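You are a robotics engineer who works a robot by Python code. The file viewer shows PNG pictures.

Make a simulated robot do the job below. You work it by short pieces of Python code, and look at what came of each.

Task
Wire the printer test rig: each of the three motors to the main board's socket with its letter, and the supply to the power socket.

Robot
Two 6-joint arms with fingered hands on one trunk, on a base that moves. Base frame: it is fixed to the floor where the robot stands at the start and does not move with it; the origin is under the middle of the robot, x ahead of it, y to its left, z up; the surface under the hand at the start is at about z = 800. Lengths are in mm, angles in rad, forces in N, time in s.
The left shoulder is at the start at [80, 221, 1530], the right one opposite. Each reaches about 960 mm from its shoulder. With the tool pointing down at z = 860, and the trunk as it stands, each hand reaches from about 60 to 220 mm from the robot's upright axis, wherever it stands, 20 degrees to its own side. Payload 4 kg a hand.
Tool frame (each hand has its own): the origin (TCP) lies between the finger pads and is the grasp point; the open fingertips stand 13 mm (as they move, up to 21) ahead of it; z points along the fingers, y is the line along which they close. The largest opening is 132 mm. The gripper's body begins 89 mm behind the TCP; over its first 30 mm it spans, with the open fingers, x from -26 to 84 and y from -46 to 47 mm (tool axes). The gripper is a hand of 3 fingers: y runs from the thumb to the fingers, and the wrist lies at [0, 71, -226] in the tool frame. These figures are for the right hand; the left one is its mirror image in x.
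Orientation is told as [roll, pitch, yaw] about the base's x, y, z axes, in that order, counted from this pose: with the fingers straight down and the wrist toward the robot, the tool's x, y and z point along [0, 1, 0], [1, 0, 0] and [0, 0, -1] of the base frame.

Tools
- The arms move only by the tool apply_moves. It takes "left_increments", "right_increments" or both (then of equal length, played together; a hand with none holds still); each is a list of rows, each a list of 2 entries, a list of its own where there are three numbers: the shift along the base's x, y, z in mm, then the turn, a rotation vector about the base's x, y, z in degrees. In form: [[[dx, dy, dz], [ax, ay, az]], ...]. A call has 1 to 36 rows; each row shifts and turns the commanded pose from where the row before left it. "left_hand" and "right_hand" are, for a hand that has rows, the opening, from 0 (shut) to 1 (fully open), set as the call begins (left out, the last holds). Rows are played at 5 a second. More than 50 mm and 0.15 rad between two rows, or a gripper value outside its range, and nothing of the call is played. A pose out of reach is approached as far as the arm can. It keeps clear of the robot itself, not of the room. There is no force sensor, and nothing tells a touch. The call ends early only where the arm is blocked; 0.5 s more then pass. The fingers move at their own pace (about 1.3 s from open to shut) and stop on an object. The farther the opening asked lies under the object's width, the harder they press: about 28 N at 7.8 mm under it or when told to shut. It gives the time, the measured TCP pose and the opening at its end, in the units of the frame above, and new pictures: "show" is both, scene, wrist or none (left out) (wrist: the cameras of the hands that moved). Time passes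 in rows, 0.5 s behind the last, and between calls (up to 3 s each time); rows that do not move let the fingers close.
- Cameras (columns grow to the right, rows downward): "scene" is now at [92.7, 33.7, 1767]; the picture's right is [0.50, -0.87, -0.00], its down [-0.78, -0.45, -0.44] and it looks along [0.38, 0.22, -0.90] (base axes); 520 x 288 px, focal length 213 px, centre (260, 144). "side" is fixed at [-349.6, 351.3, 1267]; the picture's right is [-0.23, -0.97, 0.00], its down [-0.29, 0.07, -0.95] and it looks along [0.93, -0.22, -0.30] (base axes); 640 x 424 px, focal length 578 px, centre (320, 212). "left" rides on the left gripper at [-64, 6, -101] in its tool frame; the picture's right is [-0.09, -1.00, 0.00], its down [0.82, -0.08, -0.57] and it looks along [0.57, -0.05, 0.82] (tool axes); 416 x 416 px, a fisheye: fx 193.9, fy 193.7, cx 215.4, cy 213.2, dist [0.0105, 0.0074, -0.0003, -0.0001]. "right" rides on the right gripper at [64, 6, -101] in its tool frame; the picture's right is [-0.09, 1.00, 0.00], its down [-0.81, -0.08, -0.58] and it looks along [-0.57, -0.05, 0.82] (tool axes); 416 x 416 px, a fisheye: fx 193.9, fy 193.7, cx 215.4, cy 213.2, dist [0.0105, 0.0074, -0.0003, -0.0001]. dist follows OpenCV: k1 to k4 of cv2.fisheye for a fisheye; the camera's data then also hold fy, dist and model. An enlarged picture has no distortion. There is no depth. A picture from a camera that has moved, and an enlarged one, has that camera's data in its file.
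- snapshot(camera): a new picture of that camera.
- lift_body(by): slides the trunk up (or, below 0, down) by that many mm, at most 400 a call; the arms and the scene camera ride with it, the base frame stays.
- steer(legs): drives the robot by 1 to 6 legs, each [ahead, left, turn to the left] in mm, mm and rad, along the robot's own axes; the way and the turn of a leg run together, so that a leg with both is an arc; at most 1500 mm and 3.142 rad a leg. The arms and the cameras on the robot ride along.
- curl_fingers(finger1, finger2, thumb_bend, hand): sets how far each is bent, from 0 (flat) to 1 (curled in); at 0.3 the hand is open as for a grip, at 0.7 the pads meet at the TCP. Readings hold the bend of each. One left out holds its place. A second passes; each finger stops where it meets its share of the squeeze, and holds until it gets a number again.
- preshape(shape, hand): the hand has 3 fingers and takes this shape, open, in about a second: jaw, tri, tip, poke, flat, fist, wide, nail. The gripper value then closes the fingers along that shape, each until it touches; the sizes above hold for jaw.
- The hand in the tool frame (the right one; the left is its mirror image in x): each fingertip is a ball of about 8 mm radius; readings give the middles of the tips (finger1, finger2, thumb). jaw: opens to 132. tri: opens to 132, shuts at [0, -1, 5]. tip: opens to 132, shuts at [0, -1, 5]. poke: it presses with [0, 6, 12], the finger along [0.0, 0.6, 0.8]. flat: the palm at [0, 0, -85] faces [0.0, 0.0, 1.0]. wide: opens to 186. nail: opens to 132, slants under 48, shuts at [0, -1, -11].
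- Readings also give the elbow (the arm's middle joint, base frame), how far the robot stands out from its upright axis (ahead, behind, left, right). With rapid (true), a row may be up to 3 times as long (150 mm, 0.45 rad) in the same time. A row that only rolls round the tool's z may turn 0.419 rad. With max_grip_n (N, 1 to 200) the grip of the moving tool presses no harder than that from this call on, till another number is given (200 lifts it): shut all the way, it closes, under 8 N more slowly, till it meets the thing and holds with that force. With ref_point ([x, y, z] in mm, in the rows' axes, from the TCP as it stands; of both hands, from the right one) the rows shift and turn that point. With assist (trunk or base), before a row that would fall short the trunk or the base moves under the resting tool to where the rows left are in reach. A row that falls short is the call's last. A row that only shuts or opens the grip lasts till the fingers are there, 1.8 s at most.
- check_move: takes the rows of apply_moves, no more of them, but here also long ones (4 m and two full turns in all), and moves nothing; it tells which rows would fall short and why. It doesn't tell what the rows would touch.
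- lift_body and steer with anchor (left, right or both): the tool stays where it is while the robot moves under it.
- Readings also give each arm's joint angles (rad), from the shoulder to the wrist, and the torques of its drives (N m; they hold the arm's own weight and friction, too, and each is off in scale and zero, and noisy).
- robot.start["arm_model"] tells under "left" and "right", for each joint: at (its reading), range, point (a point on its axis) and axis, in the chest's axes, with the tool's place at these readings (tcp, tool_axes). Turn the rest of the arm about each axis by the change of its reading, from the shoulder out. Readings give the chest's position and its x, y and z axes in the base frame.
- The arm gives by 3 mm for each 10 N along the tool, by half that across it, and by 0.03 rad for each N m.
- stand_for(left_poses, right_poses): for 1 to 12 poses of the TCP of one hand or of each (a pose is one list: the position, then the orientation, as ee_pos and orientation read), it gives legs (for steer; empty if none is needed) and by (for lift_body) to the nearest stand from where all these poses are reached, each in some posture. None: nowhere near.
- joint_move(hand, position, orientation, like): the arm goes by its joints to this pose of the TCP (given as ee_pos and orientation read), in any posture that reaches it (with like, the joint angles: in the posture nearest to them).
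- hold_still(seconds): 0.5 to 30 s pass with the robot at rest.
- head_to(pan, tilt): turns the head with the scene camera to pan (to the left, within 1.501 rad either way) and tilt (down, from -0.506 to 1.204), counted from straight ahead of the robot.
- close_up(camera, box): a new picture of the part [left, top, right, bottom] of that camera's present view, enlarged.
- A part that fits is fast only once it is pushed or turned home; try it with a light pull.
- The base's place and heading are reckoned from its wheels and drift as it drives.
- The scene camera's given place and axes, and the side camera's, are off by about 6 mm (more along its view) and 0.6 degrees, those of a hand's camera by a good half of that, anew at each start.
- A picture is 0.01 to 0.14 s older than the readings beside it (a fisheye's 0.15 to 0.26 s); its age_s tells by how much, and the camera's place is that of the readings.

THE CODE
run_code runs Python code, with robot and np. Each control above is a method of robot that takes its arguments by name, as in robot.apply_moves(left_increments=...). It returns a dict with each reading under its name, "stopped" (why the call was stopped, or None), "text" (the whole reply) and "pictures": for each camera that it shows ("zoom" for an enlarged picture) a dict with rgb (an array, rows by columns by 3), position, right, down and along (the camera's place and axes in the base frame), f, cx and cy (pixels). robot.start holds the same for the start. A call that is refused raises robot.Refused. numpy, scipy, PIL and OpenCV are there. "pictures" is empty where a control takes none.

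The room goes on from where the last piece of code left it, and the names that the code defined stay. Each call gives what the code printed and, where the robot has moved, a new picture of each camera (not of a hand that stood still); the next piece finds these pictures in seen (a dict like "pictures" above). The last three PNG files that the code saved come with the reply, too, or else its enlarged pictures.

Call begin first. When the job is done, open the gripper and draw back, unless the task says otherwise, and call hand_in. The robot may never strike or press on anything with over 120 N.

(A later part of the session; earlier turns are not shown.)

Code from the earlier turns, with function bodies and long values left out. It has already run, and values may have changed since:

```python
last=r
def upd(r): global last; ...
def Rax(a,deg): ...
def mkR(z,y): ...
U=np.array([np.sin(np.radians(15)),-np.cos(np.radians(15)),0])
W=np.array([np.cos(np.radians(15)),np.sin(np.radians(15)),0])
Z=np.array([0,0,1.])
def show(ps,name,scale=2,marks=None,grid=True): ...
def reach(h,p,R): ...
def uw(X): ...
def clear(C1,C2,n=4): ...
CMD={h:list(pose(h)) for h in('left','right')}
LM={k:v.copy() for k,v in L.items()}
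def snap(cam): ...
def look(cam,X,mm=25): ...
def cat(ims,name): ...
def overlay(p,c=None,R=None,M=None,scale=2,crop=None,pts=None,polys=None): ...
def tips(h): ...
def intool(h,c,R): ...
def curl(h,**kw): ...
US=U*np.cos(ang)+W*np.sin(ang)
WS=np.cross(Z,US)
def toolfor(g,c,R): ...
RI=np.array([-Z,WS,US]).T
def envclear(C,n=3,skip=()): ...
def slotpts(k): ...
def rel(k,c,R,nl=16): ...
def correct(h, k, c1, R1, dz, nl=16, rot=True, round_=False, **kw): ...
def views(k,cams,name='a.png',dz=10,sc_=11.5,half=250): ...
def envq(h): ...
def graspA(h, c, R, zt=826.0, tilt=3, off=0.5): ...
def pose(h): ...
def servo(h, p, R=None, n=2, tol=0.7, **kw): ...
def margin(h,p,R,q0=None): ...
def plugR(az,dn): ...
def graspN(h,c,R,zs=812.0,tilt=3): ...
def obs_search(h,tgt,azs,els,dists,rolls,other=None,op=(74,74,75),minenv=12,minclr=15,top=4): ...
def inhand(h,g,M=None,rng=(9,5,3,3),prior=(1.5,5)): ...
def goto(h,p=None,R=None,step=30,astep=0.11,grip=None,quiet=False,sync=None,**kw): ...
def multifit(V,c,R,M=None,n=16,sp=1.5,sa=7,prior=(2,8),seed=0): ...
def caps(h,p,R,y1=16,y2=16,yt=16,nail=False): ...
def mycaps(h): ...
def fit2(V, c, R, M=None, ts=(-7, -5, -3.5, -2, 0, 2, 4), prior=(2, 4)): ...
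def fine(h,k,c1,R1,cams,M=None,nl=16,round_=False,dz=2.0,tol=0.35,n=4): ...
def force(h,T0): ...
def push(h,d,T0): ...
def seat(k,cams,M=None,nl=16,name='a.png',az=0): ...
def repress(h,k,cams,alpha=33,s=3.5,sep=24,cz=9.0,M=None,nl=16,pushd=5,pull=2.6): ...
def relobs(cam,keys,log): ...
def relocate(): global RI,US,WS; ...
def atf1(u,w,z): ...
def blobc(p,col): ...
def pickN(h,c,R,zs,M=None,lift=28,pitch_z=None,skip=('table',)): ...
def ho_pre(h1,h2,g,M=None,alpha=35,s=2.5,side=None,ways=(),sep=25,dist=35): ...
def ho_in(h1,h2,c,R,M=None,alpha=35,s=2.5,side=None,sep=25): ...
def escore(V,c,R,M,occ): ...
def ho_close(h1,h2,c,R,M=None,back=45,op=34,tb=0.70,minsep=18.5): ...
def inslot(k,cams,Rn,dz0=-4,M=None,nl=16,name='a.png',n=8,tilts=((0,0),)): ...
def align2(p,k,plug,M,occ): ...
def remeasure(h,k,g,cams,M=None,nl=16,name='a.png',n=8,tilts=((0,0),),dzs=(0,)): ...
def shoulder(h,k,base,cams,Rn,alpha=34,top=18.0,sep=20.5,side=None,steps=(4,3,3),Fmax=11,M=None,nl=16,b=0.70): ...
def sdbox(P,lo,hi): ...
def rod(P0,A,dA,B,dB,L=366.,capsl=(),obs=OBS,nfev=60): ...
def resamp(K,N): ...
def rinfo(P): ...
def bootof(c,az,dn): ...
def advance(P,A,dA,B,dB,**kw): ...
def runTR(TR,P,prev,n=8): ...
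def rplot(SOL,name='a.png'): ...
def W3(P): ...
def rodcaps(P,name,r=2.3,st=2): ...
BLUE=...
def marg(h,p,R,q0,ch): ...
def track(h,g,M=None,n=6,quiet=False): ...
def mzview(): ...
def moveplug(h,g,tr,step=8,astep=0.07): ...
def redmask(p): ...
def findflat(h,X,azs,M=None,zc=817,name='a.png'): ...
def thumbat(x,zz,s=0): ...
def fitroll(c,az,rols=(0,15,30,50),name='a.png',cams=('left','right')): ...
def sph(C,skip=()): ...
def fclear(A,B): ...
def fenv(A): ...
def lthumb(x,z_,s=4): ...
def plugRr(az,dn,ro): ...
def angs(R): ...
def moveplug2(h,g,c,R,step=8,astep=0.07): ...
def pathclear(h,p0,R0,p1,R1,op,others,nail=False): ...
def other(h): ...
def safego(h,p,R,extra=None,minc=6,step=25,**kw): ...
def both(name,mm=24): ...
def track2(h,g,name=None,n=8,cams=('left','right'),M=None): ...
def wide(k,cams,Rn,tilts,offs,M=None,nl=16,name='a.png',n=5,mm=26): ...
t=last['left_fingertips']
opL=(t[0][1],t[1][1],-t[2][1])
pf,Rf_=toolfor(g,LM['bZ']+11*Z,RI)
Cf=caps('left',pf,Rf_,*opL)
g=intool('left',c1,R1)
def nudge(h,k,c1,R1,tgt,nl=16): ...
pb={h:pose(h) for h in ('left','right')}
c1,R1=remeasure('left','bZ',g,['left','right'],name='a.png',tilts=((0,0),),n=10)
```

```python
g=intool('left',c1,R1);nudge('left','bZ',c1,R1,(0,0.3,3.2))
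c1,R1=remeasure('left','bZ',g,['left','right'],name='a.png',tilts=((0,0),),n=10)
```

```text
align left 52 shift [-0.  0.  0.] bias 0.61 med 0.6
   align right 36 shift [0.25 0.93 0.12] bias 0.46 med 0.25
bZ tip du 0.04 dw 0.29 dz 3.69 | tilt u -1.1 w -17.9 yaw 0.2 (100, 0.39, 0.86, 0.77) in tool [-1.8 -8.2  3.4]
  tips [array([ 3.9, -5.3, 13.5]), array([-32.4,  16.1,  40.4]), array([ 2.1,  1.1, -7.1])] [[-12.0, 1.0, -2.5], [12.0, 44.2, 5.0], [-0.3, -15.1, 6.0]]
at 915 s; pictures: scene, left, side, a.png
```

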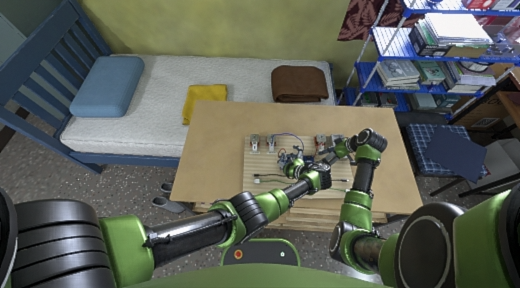

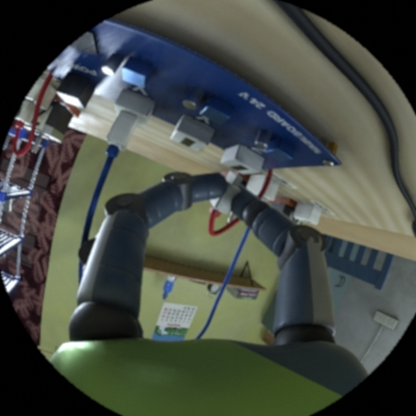

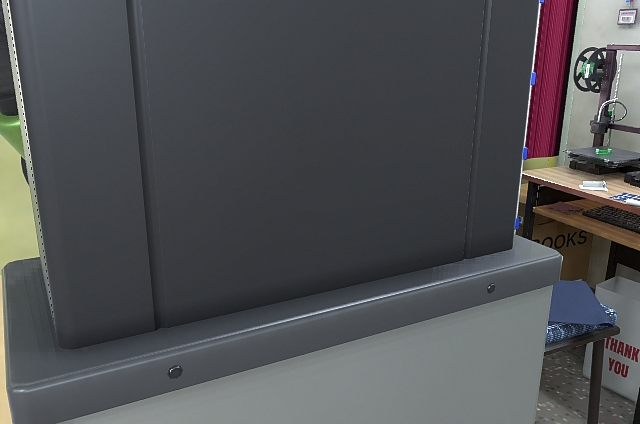

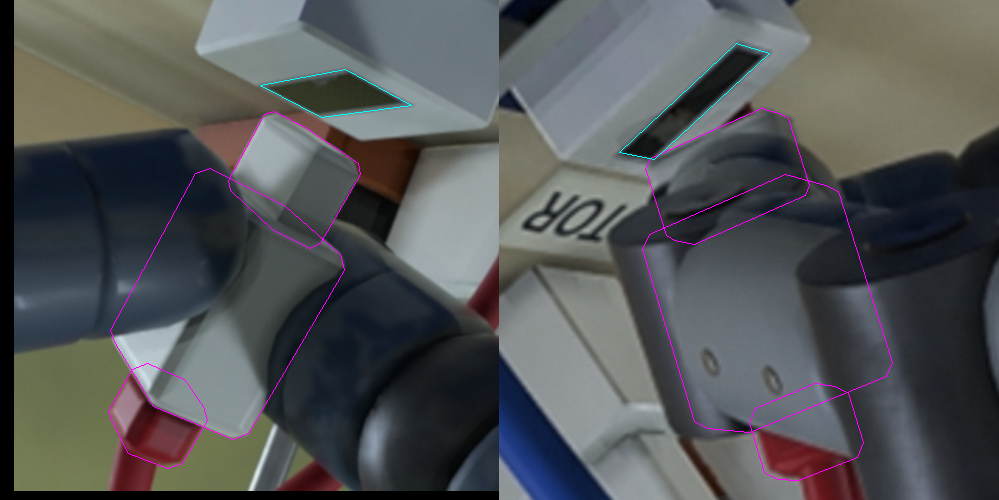

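```python
T0=envq('left');g=intool('left',c1,R1)
push('left',3.7,T0);views('bZ',['left','right'],'a.png',sc_=15,dz=6)
if force('left',T0)<4:
    push('left',2.7,T0);views('bZ',['left','right'],'b.png',sc_=15,dz=6)
```

```text
push 3.7 z 854.6 lag [-0.5 -0.5  1.7] F 0.1 [-12.0, 1.0, -2.5] [-0.3, -15.1, 6.0]
  push 2.7 z 851.4 lag [0.5 0.3 1.3] F 2.3 [-12.0, 1.0, -2.5] [-0.3, -15.1, 6.0]
at 919 s; pictures: scene, left, side, a.png, b.png
```

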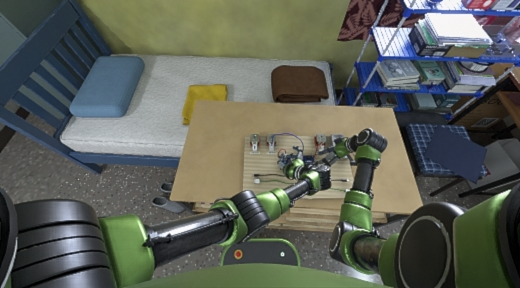

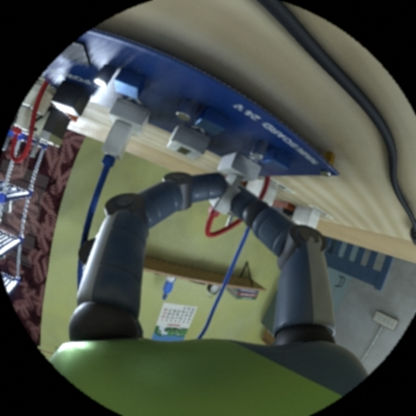

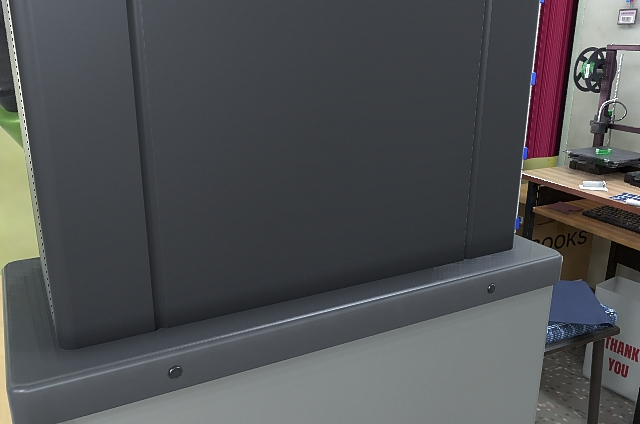

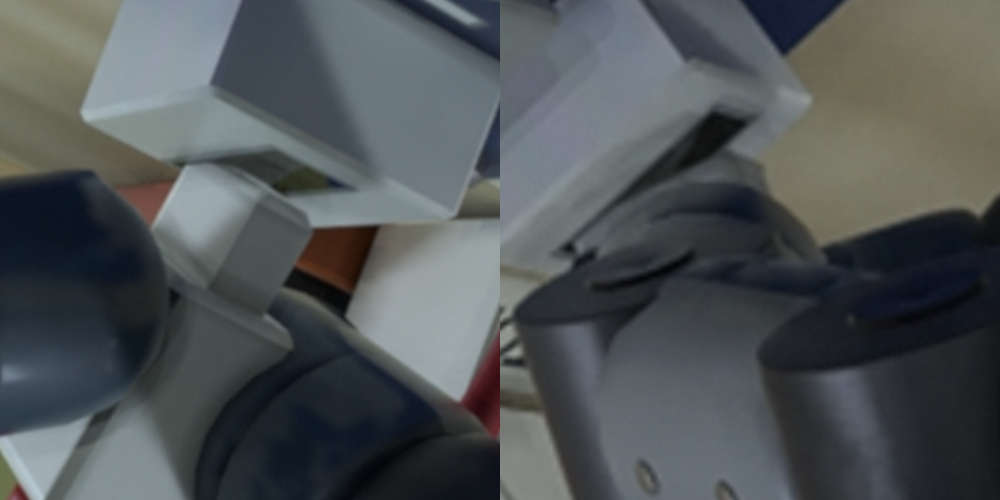

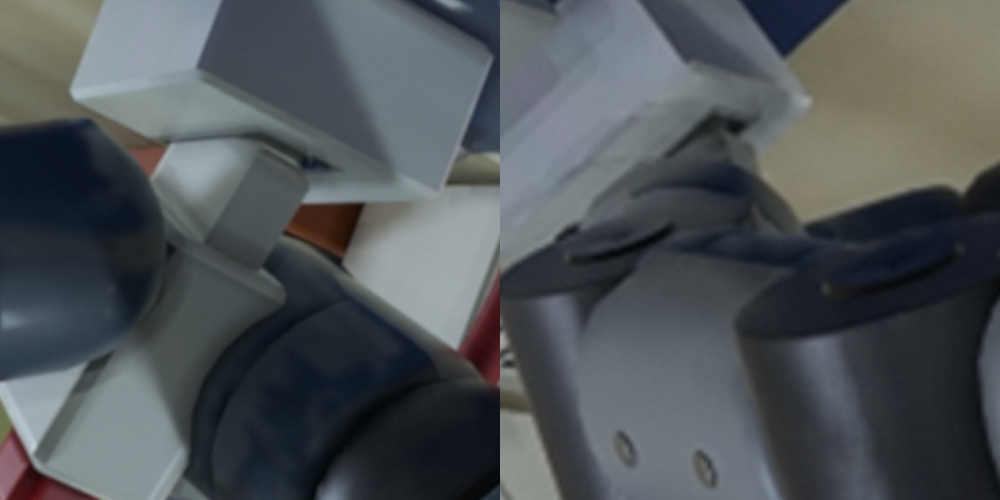

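```python
goto('left',CMD['left'][0]-0.5*W,quiet=True,sync=False)
push('left',2.2,T0);views('bZ',['left','right'],'a.png',sc_=15,dz=6)
c1,R1=wide('bZ',['left','right'],RI,[(0,-15),(0,-22)],[(0,0,-2.5)],name='b.png',n=6)
print([(R1.T@(x-c1)).round(1) for x in tips('left')])
```

```text
push 2.2 z 849.3 lag [ 0.2 -0.2  1.4] F 5.1 [-12.0, 1.0, -2.5] [-0.3, -15.1, 6.0]
tip du 0.92 dw 0.84 dz -2.97 | tilt u -4.0 w -21.5 yaw -1.5 (91, 0.52, 0.73, 0.65)
tip du -0.89 dw 4.53 dz -2.37 | tilt u 2.7 w -0.9 yaw 5.7 (72, 0.92, 0.61, 0.52)
[array([ 5.1, -6. , 12.3]), array([-33.9,  13.6,  36.8]), array([ 3.8, -0.4, -8.5])]
at 921 s; pictures: scene, side, a.png, b.png
```

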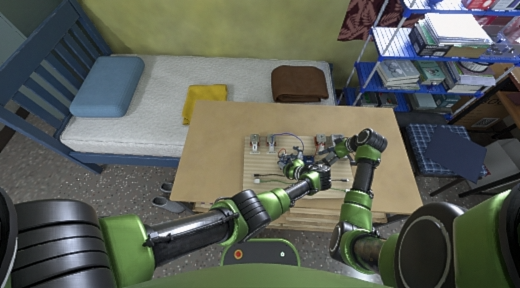

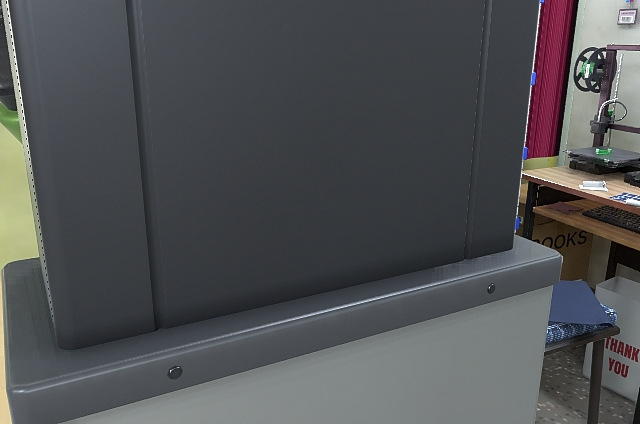

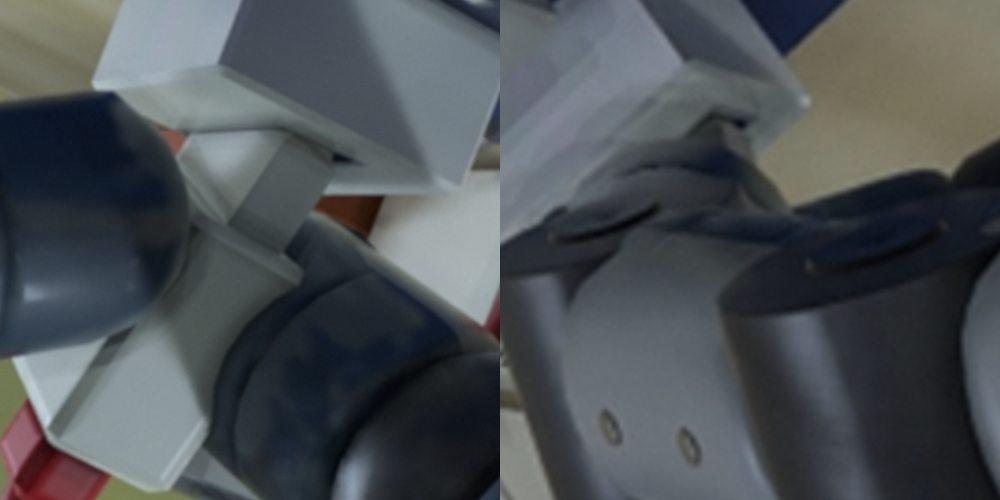

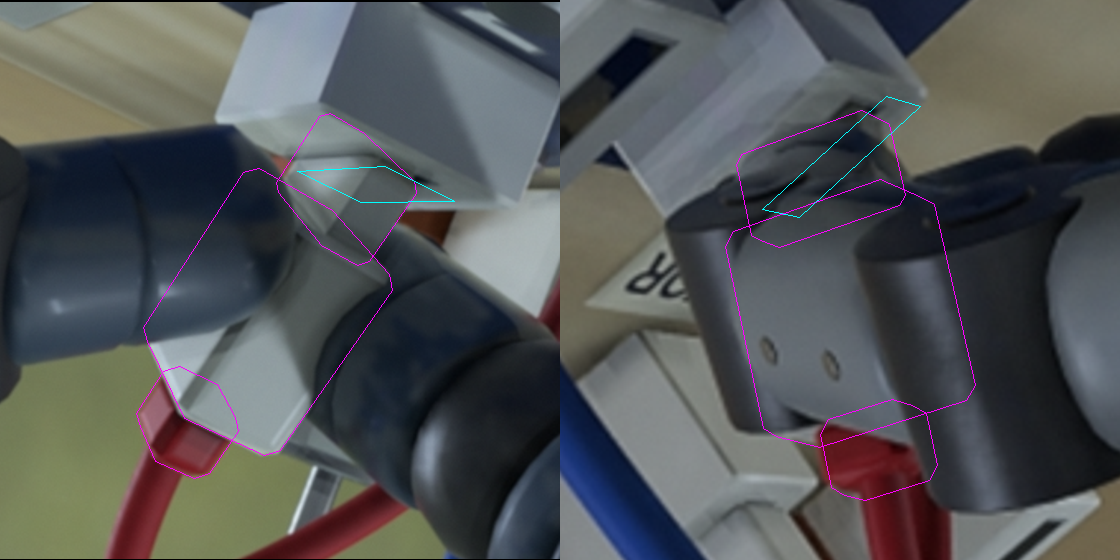

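```python
for i,(dw,dz) in enumerate(((-1.2,1.0),(-1.7,0.8),(-1.7,0.6))):
    goto('left',CMD['left'][0]+dw*W-dz*Z,step=1,quiet=True,sync=False)
    print(uw(pose('left')[0]-CMD['left'][0]).round(1),force('left',T0),last['left_fingertips'])
    views('bZ',['left','right'],'abc'[i]+'.png',sc_=13,dz=10)
```

```text
[0.4 0.3 1.8] 5.7 [[-12.0, 1.0, -2.5], [12.0, 44.2, 5.0], [-0.3, -15.1, 6.0]]
left at uw [-190.8  636.3  848.9] err [0.1 2.3 2.8] [ 0.1 -0.4  0. ] q [-1.    0.52  0.    0.65 -0.82 -1.66  0.43]
[0.1 2.3 2.8] 8.8 [[-11.7, 0.6, -0.5], [12.0, 44.2, 5.0], [0.1, -15.2, 5.4]]
left at uw [-190.9  634.3  849.1] err [-0.   1.9  3.6] [ 0.2 -0.4 -0.1] q [-1.    0.52  0.    0.65 -0.82 -1.66  0.44]
[-0.   1.9  3.6] 8.9 [[-11.7, 0.6, -0.5], [12.0, 44.2, 5.0], [0.1, -15.2, 5.4]]
at 925 s; pictures: scene, side, a.png, b.png, c.png
```

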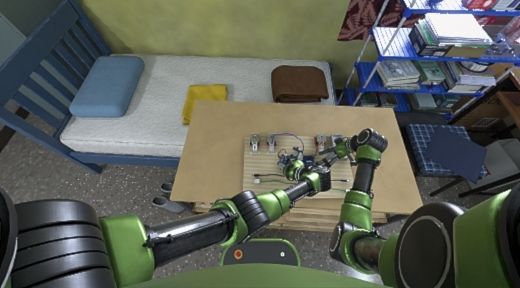

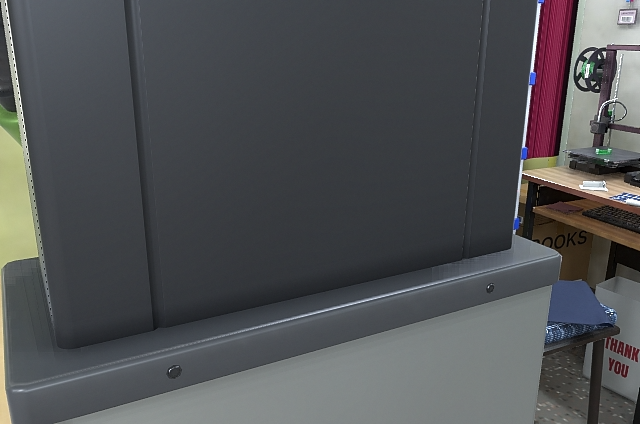

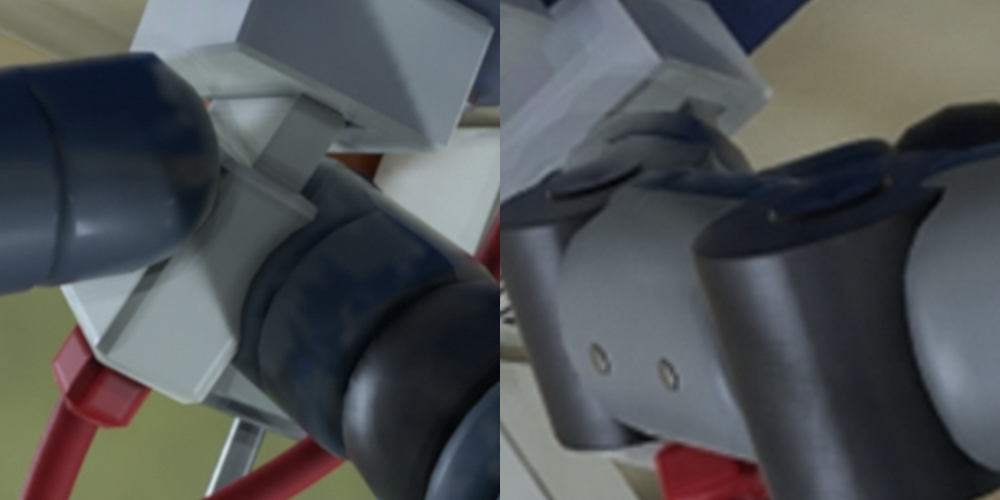

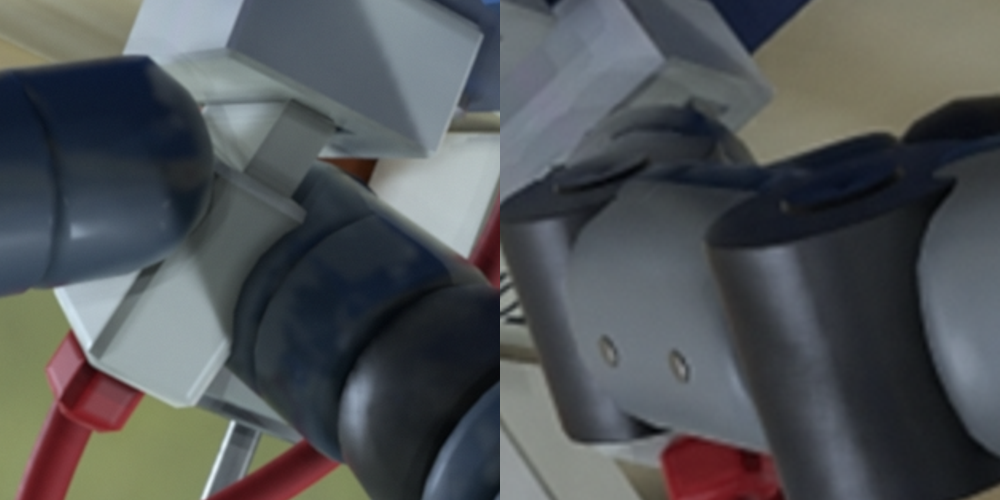

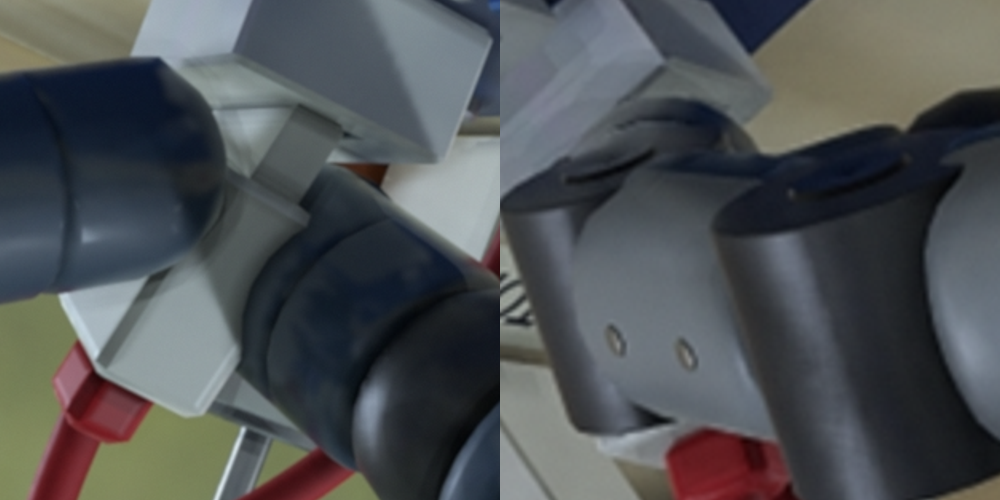

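```python
c1,R1=wide('bZ',['left','right'],RI,[(0,-18),(0,-25),(-3,-30)],[(0,0,-2),(0,-1,-2.5)],name='b.png',n=5)
pl,Rl=pose('left');print([uw(Rl[:,i]).round(2) for i in range(3)])
print([(R1.T@(x-c1)).round(1) for x in tips('left')],[uw(x-LM['bZ']).round(1) for x in tips('left')])
for y,z_ in ((44,5),(30,6),(20,5),(12,4.5),(5,2),(-2,-2),(-10,-8)):
    X=pl+Rl@np.array([12,y,z_]);print(y,(R1.T@(X-c1)).round(1),uw(X-LM['bZ']).round(1))
show([look('left',LM['bZ']+20*Z,45),look('right',LM['bZ']+20*Z,45)],'a.png',scale=1.4,grid=False)
```

```text
tip du 1.29 dw 0.77 dz -2.49 | tilt u -3.1 w -20.2 yaw -3.0 (92, 0.48, 0.77, 0.68)
tip du 1.30 dw 0.89 dz -2.48 | tilt u -3.0 w -20.3 yaw -3.6 (93, 0.5, 0.76, 0.68)
tip du 0.06 dw 2.85 dz -2.70 | tilt u -4.9 w -17.5 yaw -1.0 (87, 0.56, 0.72, 0.66)
[array([-0.42,  0.44,  0.8 ]), array([0.9 , 0.34, 0.29]), array([-0.14,  0.83, -0.53])]
[array([ 7. , -5.5, 11.4]), array([-31.6,  13.5,  36.8]), array([ 4.7, -2.7, -8.9])] [array([12.8, -2. ,  7.5]), array([41.3, 27.7, 35.9]), array([-7.1,  2.8,  9.3])]
44 [-31.5  13.5  36.6] [41.1 27.6 35.9]
30 [-25.2  10.8  24.4] [28.4 23.7 31.4]
20 [-21.1   7.2  15.9] [19.6 19.5 29. ]
12 [-17.7   4.7   9.1] [12.5 16.4 27. ]
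5 [-15.2   0.5   3.5] [ 6.5 12.  26.4]
-2 [-13.   -5.2  -1.8] [ 0.8  6.3 26.5]
-10 [-10.8 -13.   -7.6] [-5.5 -1.4 27.4]
at 925 s; pictures: b.png, a.png
```

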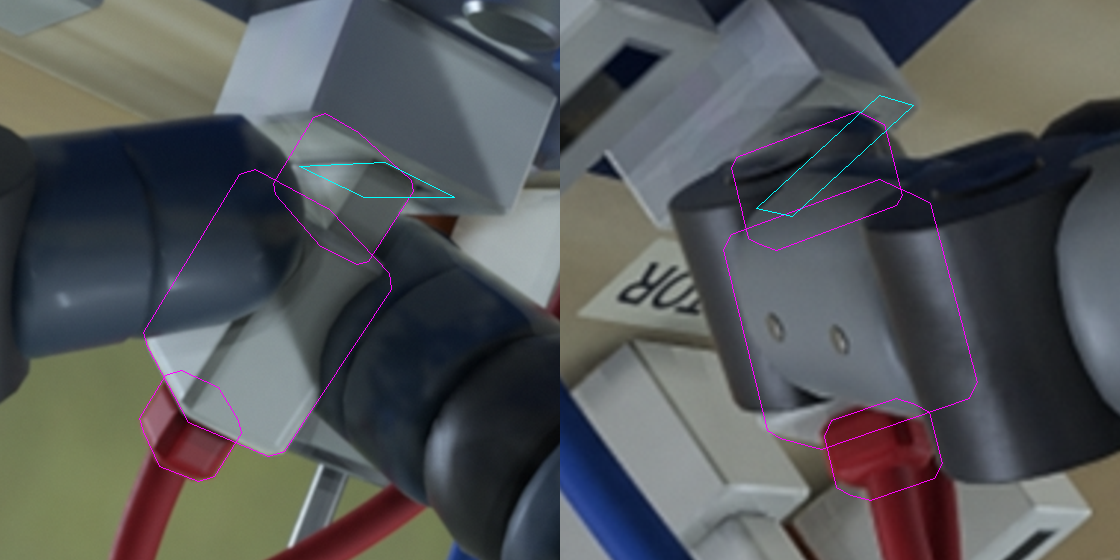

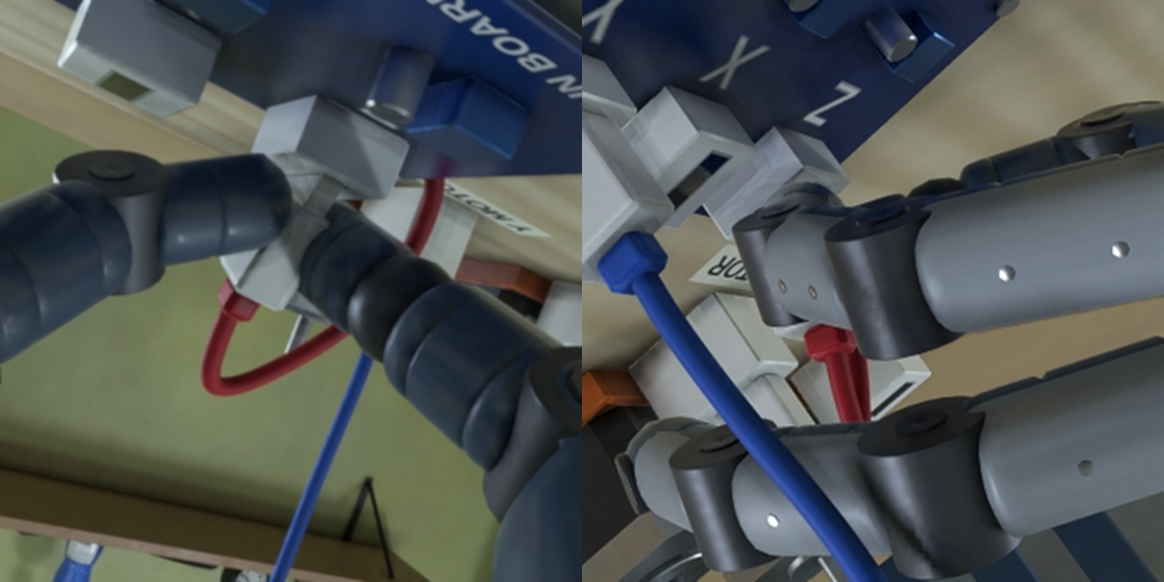

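```python
goto('left',CMD['left'][0]+1.5*W+1.6*Z,step=1,quiet=True,sync=False)
print(uw(pose('left')[0]-CMD['left'][0]).round(1),force('left',T0))
for i,b in enumerate((0.63,0.67,0.69)):
    curl('left',finger2=b);upd(robot.hold_still(seconds=0.5));print(uw(pose('left')[0]-CMD['left'][0]).round(1),force('left',T0))
    views('bZ',['left','right'],'abc'[i]+'.png',sc_=10,dz=14)
```

```text
[-0.3 -0.   1.4] 6.5
left tips [[-11.7, 0.6, -0.5], [12.2, 20.7, 5.2], [0.1, -15.2, 5.4]] [0.74, 0.63, 0.68]
[-0.3  0.2  1.5] 5.3
left tips [[-11.7, 0.6, -0.5], [12.2, 13.2, 4.7], [0.1, -15.2, 5.4]] [0.74, 0.67, 0.68]
[-0.3  0.2  1.5] 5.7
left tips [[-11.7, 0.6, -0.5], [11.8, 12.7, 2.9], [0.5, -15.3, 5.9]] [0.75, 0.68, 0.68]
[-0.5  0.2  1.6] 7.3
at 931 s; pictures: scene, side, a.png, b.png, c.png
```

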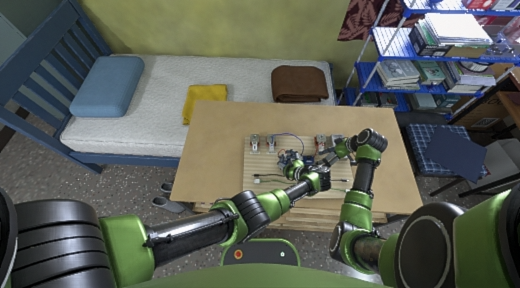

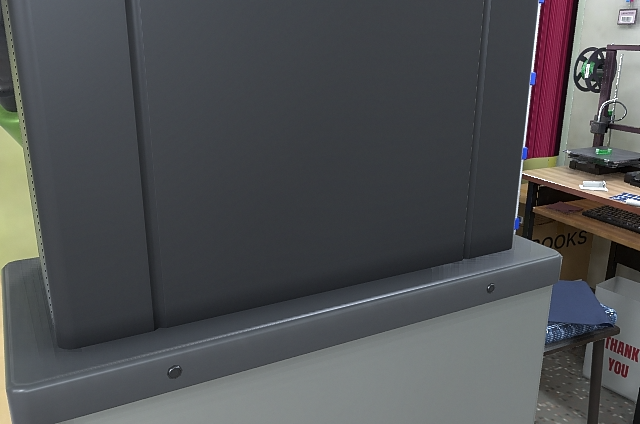

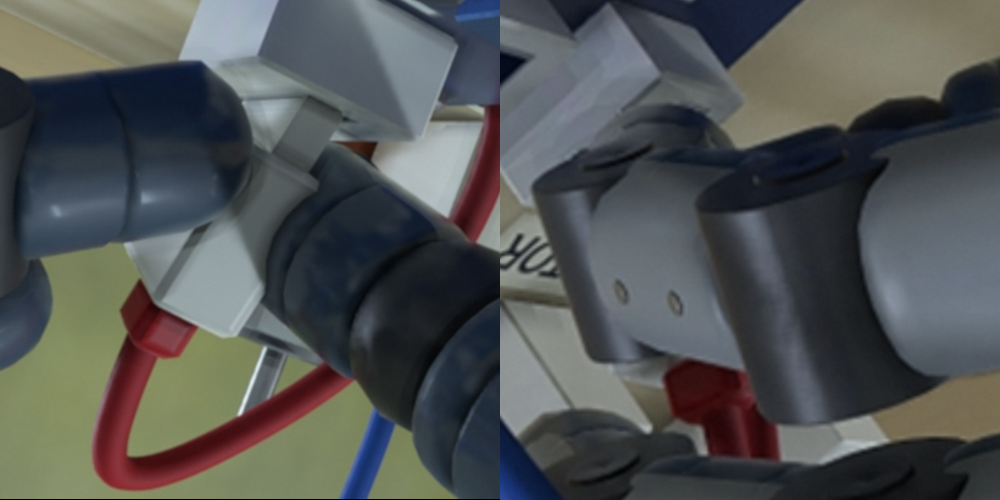

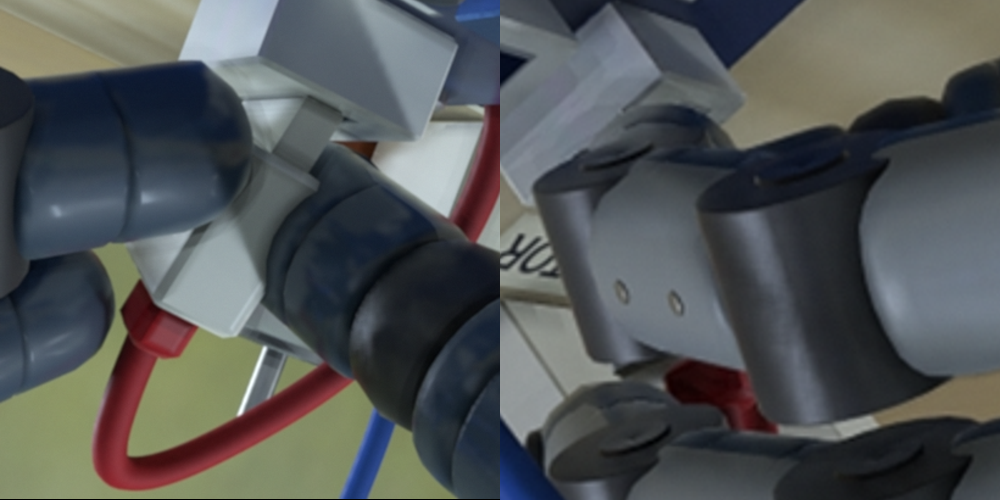

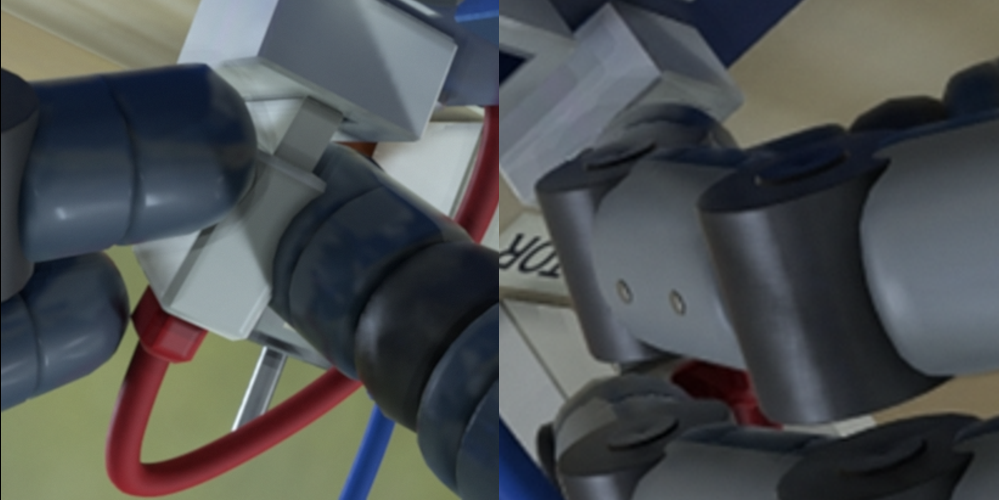

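```python
for i,b in enumerate((0.708,0.725)):
    curl('left',finger2=b);upd(robot.hold_still(seconds=0.5));print(uw(pose('left')[0]-CMD['left'][0]).round(1),force('left',T0))
    views('bZ',['left','right'],'abc'[i]+'.png',sc_=10,dz=14)
```

```text
left tips [[-11.6, -0.1, -1.2], [11.3, 7.4, 6.0], [0.3, -15.3, 6.0]] [0.75, 0.7, 0.68]
[-0.4  0.1  1.8] 6.0
left tips [[-11.6, -0.1, -1.2], [12.0, 5.9, 2.2], [0.3, -15.3, 6.0]] [0.75, 0.72, 0.67]
[0.1 0.5 2.8] 6.6
at 934 s; pictures: scene, side, a.png, b.png
```

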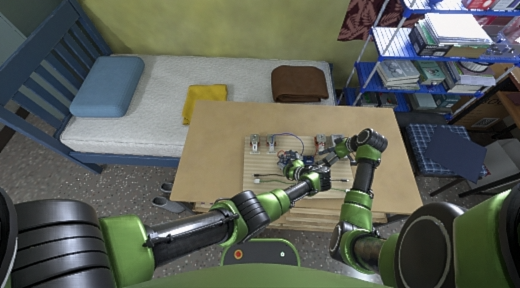

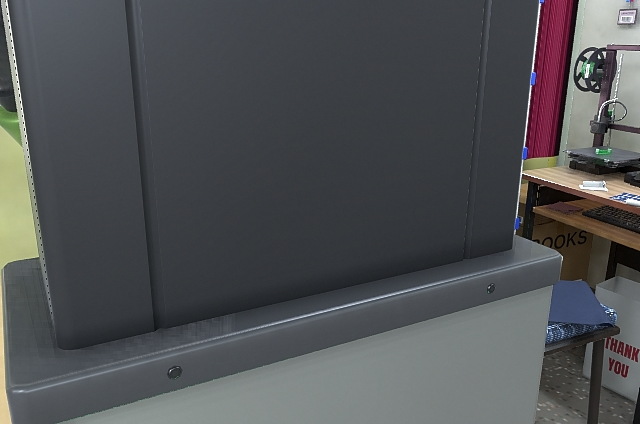

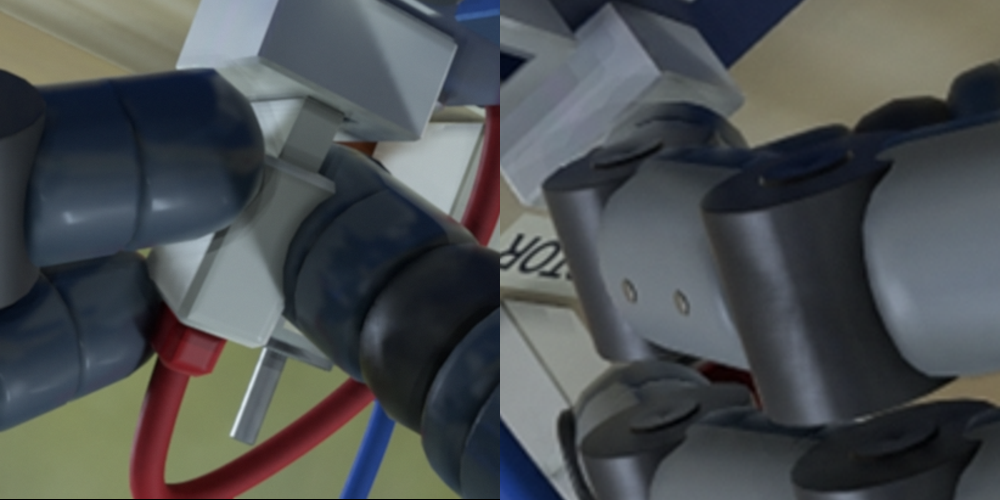

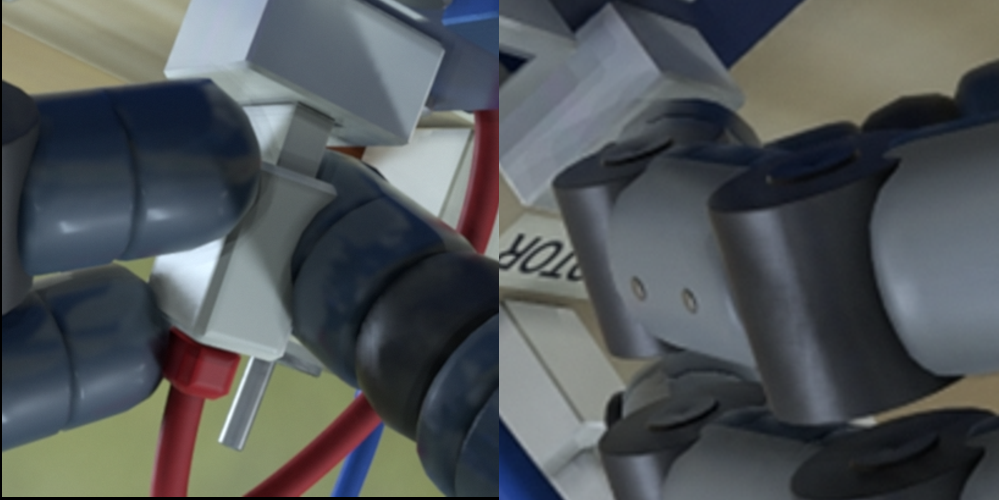

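```python
c1,R1=wide('bZ',['left','right'],RI,[(5,-18),(10,-14),(10,-20),(6,-10)],[(1,0,-2)],name='b.png',n=6)
print([(R1.T@(x-c1)).round(1) for x in tips('left')],[uw(x-LM['bZ']).round(1) for x in tips('left')])
print(envclear([x for x in mycaps('left') if x[0] in('cam','palm','wr','t0','f10')],3))
show([look('left',LM['bZ']+6*Z,14),look('right',LM['bZ']+6*Z,14)],'a.png',scale=1.5,grid=False)
```

```text
tip du 2.14 dw -0.71 dz -1.80 | tilt u 5.9 w -8.9 yaw 0.2 (92, 0.61, 0.68, 0.62)
tip du 2.55 dw -1.39 dz -1.69 | tilt u 6.9 w -10.6 yaw -1.0 (85, 0.76, 0.72, 0.6)
tip du 2.71 dw -0.99 dz -1.52 | tilt u 10.3 w -12.8 yaw -3.5 (67, 0.81, 0.6, 0.56)
[array([ 7.1, -3.6, 11.2]), array([-14.3,   7.4,   7.7]), array([  3.9,   1.5, -10. ])] [array([12.4, -2.6,  8.7]), array([ 6.6, 11.5, 27.6]), array([-9. ,  2.4,  8.9])]
[(22.5, 't0', 'pcb'), (25.8, 'cam', 'base'), (26.2, 'f10', 'socks')]
at 934 s; pictures: b.png, a.png
```

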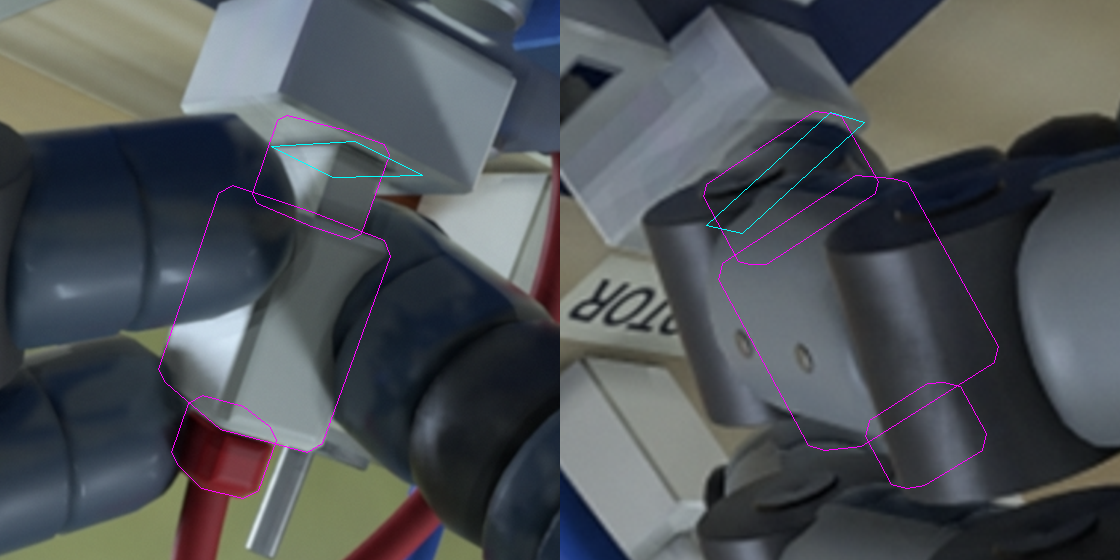

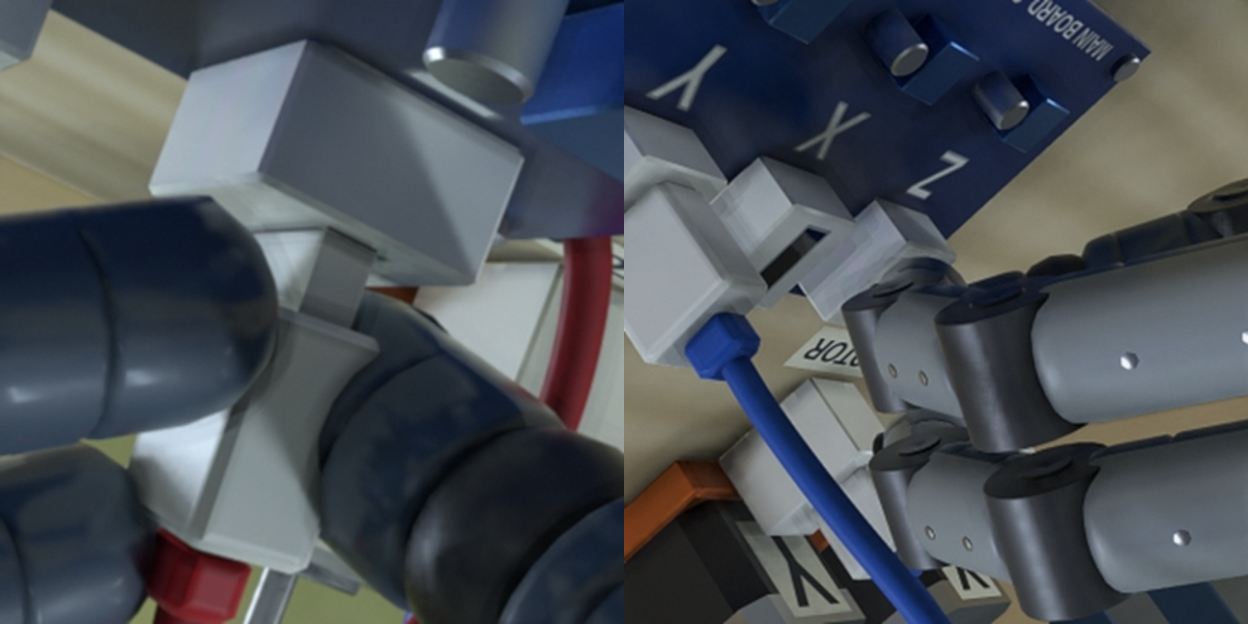

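```python
zl=look('left',c1-20*R1[:,0],30)
apex=c1-29.5*R1[:,0];print(uw(apex-LM['bZ']))
cat([overlay(zl,c1,R1,scale=1.6,pts=[apex,c1-15*R1[:,0]])],'a.png')
tipT=apex+8.5*Z-1.0*U
SL=sph(mycaps('left'));SB=sph(BLUE);out=[]
for nm,tp,ops in (('t',np.array([0,-74,4.]),[(74,74,74),(25,25,74)]),('f1',np.array([12,74,5.]),[(74,25,74),(74,25,25)]),('f2',np.array([-12,74,5.]),[(25,74,74),(25,74,25)]),('t',np.array([0,-40,4.]),[(40,40,40)]),('f1',np.array([12,40,5.]),[(40,60,40)]),('f2',np.array([-12,40,5.]),[(60,40,40)])):
 for op in ops:
  C0=caps('right',np.zeros(3),np.eye(3),*op);S0=sph(C0,skip=(nm+'2',));S1=sph([x for x in C0 if x[0]==nm+'2'])
  for az in range(-100,61,20):
    for el in (20,35,50,65,80):
      for ro in range(-180,180,20):
        zz=-(Rax(Z,az)@U*np.cos(np.radians(el))+Z*np.sin(np.radians(el)))
        Rr=mkR(zz,Rax(zz,ro)@np.cross(zz,Z));pr=tipT-5*Z-Rr@tp;A=(pr+S0[0]@Rr.T,S0[1])
        hc=fclear(A,SL)
        if hc<6: continue
        bc=fclear(A,SB)
        if bc<2: continue
        ec=fenv(A)
        if ec<10: continue
        out.append([nm,op,az,el,ro,round(float(ec)),round(float(hc)),round(float(bc)),pr,Rr,round(float(fclear((pr+S1[0]@Rr.T,S1[1]),SL)),1)])
print(len(out));res=[]
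for o in out:
    m,q=margin('right',o[8],o[9],[0,0,0,1.5,0,-1.4,-1.5])
    if m>0.08: res.append(o+[m,q])
res.sort(key=lambda o:-min(o[6],20)-min(o[7],15)-10*min(o[11],.4))
for o in res[:16]: print(o[:8],o[10],o[11],o[12].round(1),uw(o[8]).round(),uw(o[9][:,1]).round(1))
```

```text
[-2.572  6.358 42.901]
978
['t', (74, 74, 74), -100, 20, -140, 44, 23, 44] 7.4 0.43 [-0.7  0.   0.   1.5 -0.9 -1.6  0.4] [-255.  659.  925.] [-0.7  0.3  0.6]
['t', (74, 74, 74), -100, 20, -120, 46, 22, 22] 7.4 0.52 [-0.6 -0.   0.   1.7 -0.7 -1.5  0.5] [-235.  662.  941.] [-0.4  0.4  0.8]
['t', (74, 74, 74), -100, 65, 140, 14, 22, 65] 7.4 0.5 [-0.7  0.   0.   1.5 -1.  -1.5 -1.2] [-265.  603.  863.] [-0.9 -0.4 -0.3]
['t', (74, 74, 74), -100, 80, 140, 40, 24, 57] 7.4 0.4 [-0.6  0.1  0.   1.6 -0.8 -1.6 -1.5] [-266.  600.  875.] [-0.9 -0.5 -0.1]
['t', (74, 74, 74), -80, 50, -180, 48, 23, 69] 7.4 0.55 [-0.7 -0.   0.   1.6 -0.9 -1.5 -0.7] [-274.  622.  882.] [-1.  -0.2 -0. ]
['t', (74, 74, 74), -80, 50, -160, 50, 23, 67] 7.4 0.4 [-0.6  0.   0.   1.6 -0.8 -1.6 -0.6] [-273.  642.  898.] [-1.   0.1  0.2]
['t', (74, 74, 74), -80, 80, 160, 47, 23, 54] 7.4 0.43 [-0.6  0.1  0.   1.6 -0.8 -1.6 -1.5] [-266.  600.  879.] [-0.9 -0.5 -0.1]
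['t', (74, 74, 74), -60, 50, -140, 51, 20, 58] 7.4 0.48 [-0.5 -0.   0.   1.8 -0.5 -1.5 -0.8] [-268.  638.  913.] [-0.9  0.   0.4]
['t', (74, 74, 74), -60, 65, -160, 52, 22, 55] 7.4 0.43 [-0.5  0.   0.   1.7 -0.7 -1.6 -1.1] [-273.  621.  893.] [-1.  -0.2  0.1]
['t', (74, 74, 74), -60, 80, -180, 52, 20, 50] 7.4 0.44 [-0.6  0.1  0.   1.6 -0.7 -1.6 -1.5] [-266.  600.  883.] [-0.9 -0.5 -0. ]
['t', (74, 74, 74), -40, 65, -140, 53, 20, 40] 7.4 0.41 [-0.5  0.   0.   1.7 -0.5 -1.6 -1.2] [-270.  620.  903.] [-0.9 -0.2  0.3]
['t', (74, 74, 74), -40, 80, -160, 53, 20, 44] 7.4 0.43 [-0.5  0.1  0.   1.7 -0.6 -1.6 -1.6] [-265.  600.  887.] [-0.9 -0.5  0.1]
['t', (74, 74, 74), -20, 80, -140, 53, 22, 37] 7.4 0.4 [-0.5  0.1  0.   1.7 -0.6 -1.6 -1.6] [-265.  600.  891.] [-0.9 -0.5  0.1]
['t', (74, 74, 74), 60, 80, -80, 53, 22, 25] 7.4 0.44 [-0.5  0.1  0.   1.7 -0.5 -1.6 -2. ] [-249.  582.  896.] [-0.6 -0.8  0.2]
['t', (25, 25, 74), -100, 35, 160, 22, 20, 46] 7.4 0.41 [-0.8  0.1  0.   1.2 -1.3 -1.6 -0.4] [-273.  632.  861.] [-1.  -0.  -0.3]
['t', (25, 25, 74), -100, 50, 140, 11, 21, 66] 7.4 0.54 [-0.8 -0.   0.   1.4 -1.3 -1.5 -0.9] [-264.  609.  852.] [-0.8 -0.4 -0.4]
at 934 s; pictures: a.png
```

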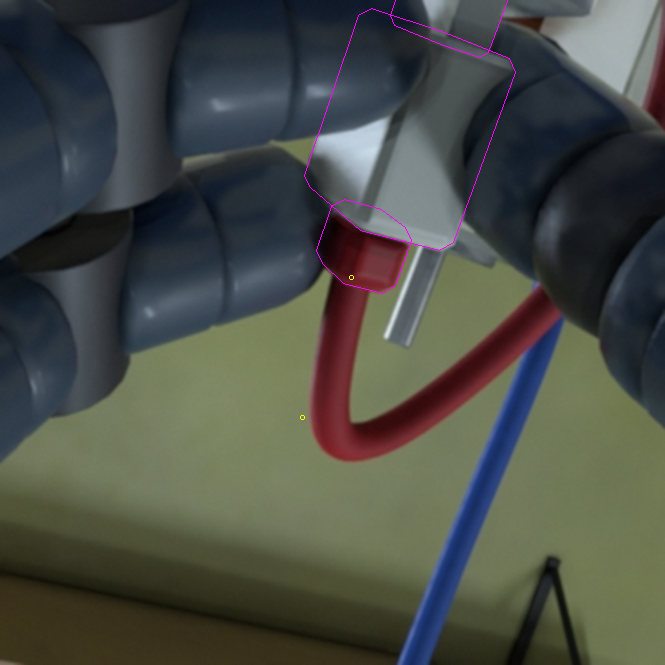

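```python
import inspect
views('bZ',['left','right'],'a.png',dz=18,sc_=8,half=300)
show([snap('left'),snap('right')],'b.png',1.6)
show([snap('side')],'c.png',2)
print(last['text'][-2500:])
print(uw(pose('left')[0]),pose('left')[1].round(2), rel('bZ',c1,R1,16))
for r in res[:15]: print(r[:8],uw(r[8]).round(),r[10:12])
```

```text
time_s: 933.9
left_ee_pos: [564.1, 348.3, 849.7]
left_orientation: [0.977, -0.287, -0.946]
left_opening: 6.6
left_shape: fingers
left_bend: [0.75, 0.72, 0.67]
left_fingertips: [[-11.6, -0.1, -1.2], [12.0, 4.9, 1.3], [-0.3, -17.5, 6.1]]
left_joint angles: [-0.998, 0.518, 0.0, 0.656, -0.817, -1.665, 0.428]
left_joint torques: [-1.78, 13.51, 0.78, 3.44, 1.25, 0.32, -0.2]
left_elbow: [205.8, 418.0, 1159.6]
right_ee_pos: [549.7, 210.0, 890.7]
right_orientation: [-0.587, -0.54, 2.948]
right_opening: 101.0
right_shape: fingers
right_bend: [0.5, 0.5, 0.3]
right_fingertips: [[12.6, 41.7, 5.0], [-12.3, 41.0, 5.0], [0.9, -74.8, 4.3]]
right_joint angles: [0.396, 0.063, 0.0, 1.604, 0.428, -1.408, -2.751]
right_joint torques: [1.27, 9.72, 1.07, 8.46, 0.25, 0.32, 0.45]
right_elbow: [221.2, 129.3, 1095.2]
trunk travel left (down, up): [-717.0, 123.0]
robot x, y, heading: [25.3, 331.1, 0.267]
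stands out: [549.0, 290.0, 318.0, 440.0]
chest position: [26.1, 327.9, 1466.1]
chest axes: [[0.9658, 0.2592, -0.0017], [-0.2592, 0.9658, 0.0011], [0.002, -0.0006, 1.0]]
head pan, tilt: [0.0, 1.052]
[-190.842  634.362  849.978] [[ 0.31  0.56  0.77]
 [ 0.52 -0.78  0.36]
 [ 0.8   0.28 -0.53]] tip du 2.14 dw -0.71 dz -1.80 | tilt u 5.9 w -8.9 yaw 0.2
['t', (74, 74, 74), -100, 20, -140, 44, 23, 44] [-255.  659.  925.] [7.4, 0.43]
['t', (74, 74, 74), -100, 20, -120, 46, 22, 22] [-235.  662.  941.] [7.4, 0.52]
['t', (74, 74, 74), -100, 65, 140, 14, 22, 65] [-265.  603.  863.] [7.4, 0.5]
['t', (74, 74, 74), -100, 80, 140, 40, 24, 57] [-266.  600.  875.] [7.4, 0.4]
['t', (74, 74, 74), -80, 50, -180, 48, 23, 69] [-274.  622.  882.] [7.4, 0.55]
['t', (74, 74, 74), -80, 50, -160, 50, 23, 67] [-273.  642.  898.] [7.4, 0.4]
['t', (74, 74, 74), -80, 80, 160, 47, 23, 54] [-266.  600.  879.] [7.4, 0.43]
['t', (74, 74, 74), -60, 50, -140, 51, 20, 58] [-268.  638.  913.] [7.4, 0.48]
['t', (74, 74, 74), -60, 65, -160, 52, 22, 55] [-273.  621.  893.] [7.4, 0.43]
['t', (74, 74, 74), -60, 80, -180, 52, 20, 50] [-266.  600.  883.] [7.4, 0.44]
['t', (74, 74, 74), -40, 65, -140, 53, 20, 40] [-270.  620.  903.] [7.4, 0.41]
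['t', (74, 74, 74), -40, 80, -160, 53, 20, 44] [-265.  600.  887.] [7.4, 0.43]
['t', (74, 74, 74), -20, 80, -140, 53, 22, 37] [-265.  600.  891.] [7.4, 0.4]
['t', (74, 74, 74), 60, 80, -80, 53, 22, 25] [-249.  582.  896.] [7.4, 0.44]
['t', (25, 25, 74), -100, 35, 160, 22, 20, 46] [-273.  632.  861.] [7.4, 0.41]
at 934 s; pictures: a.png, b.png, c.png
```

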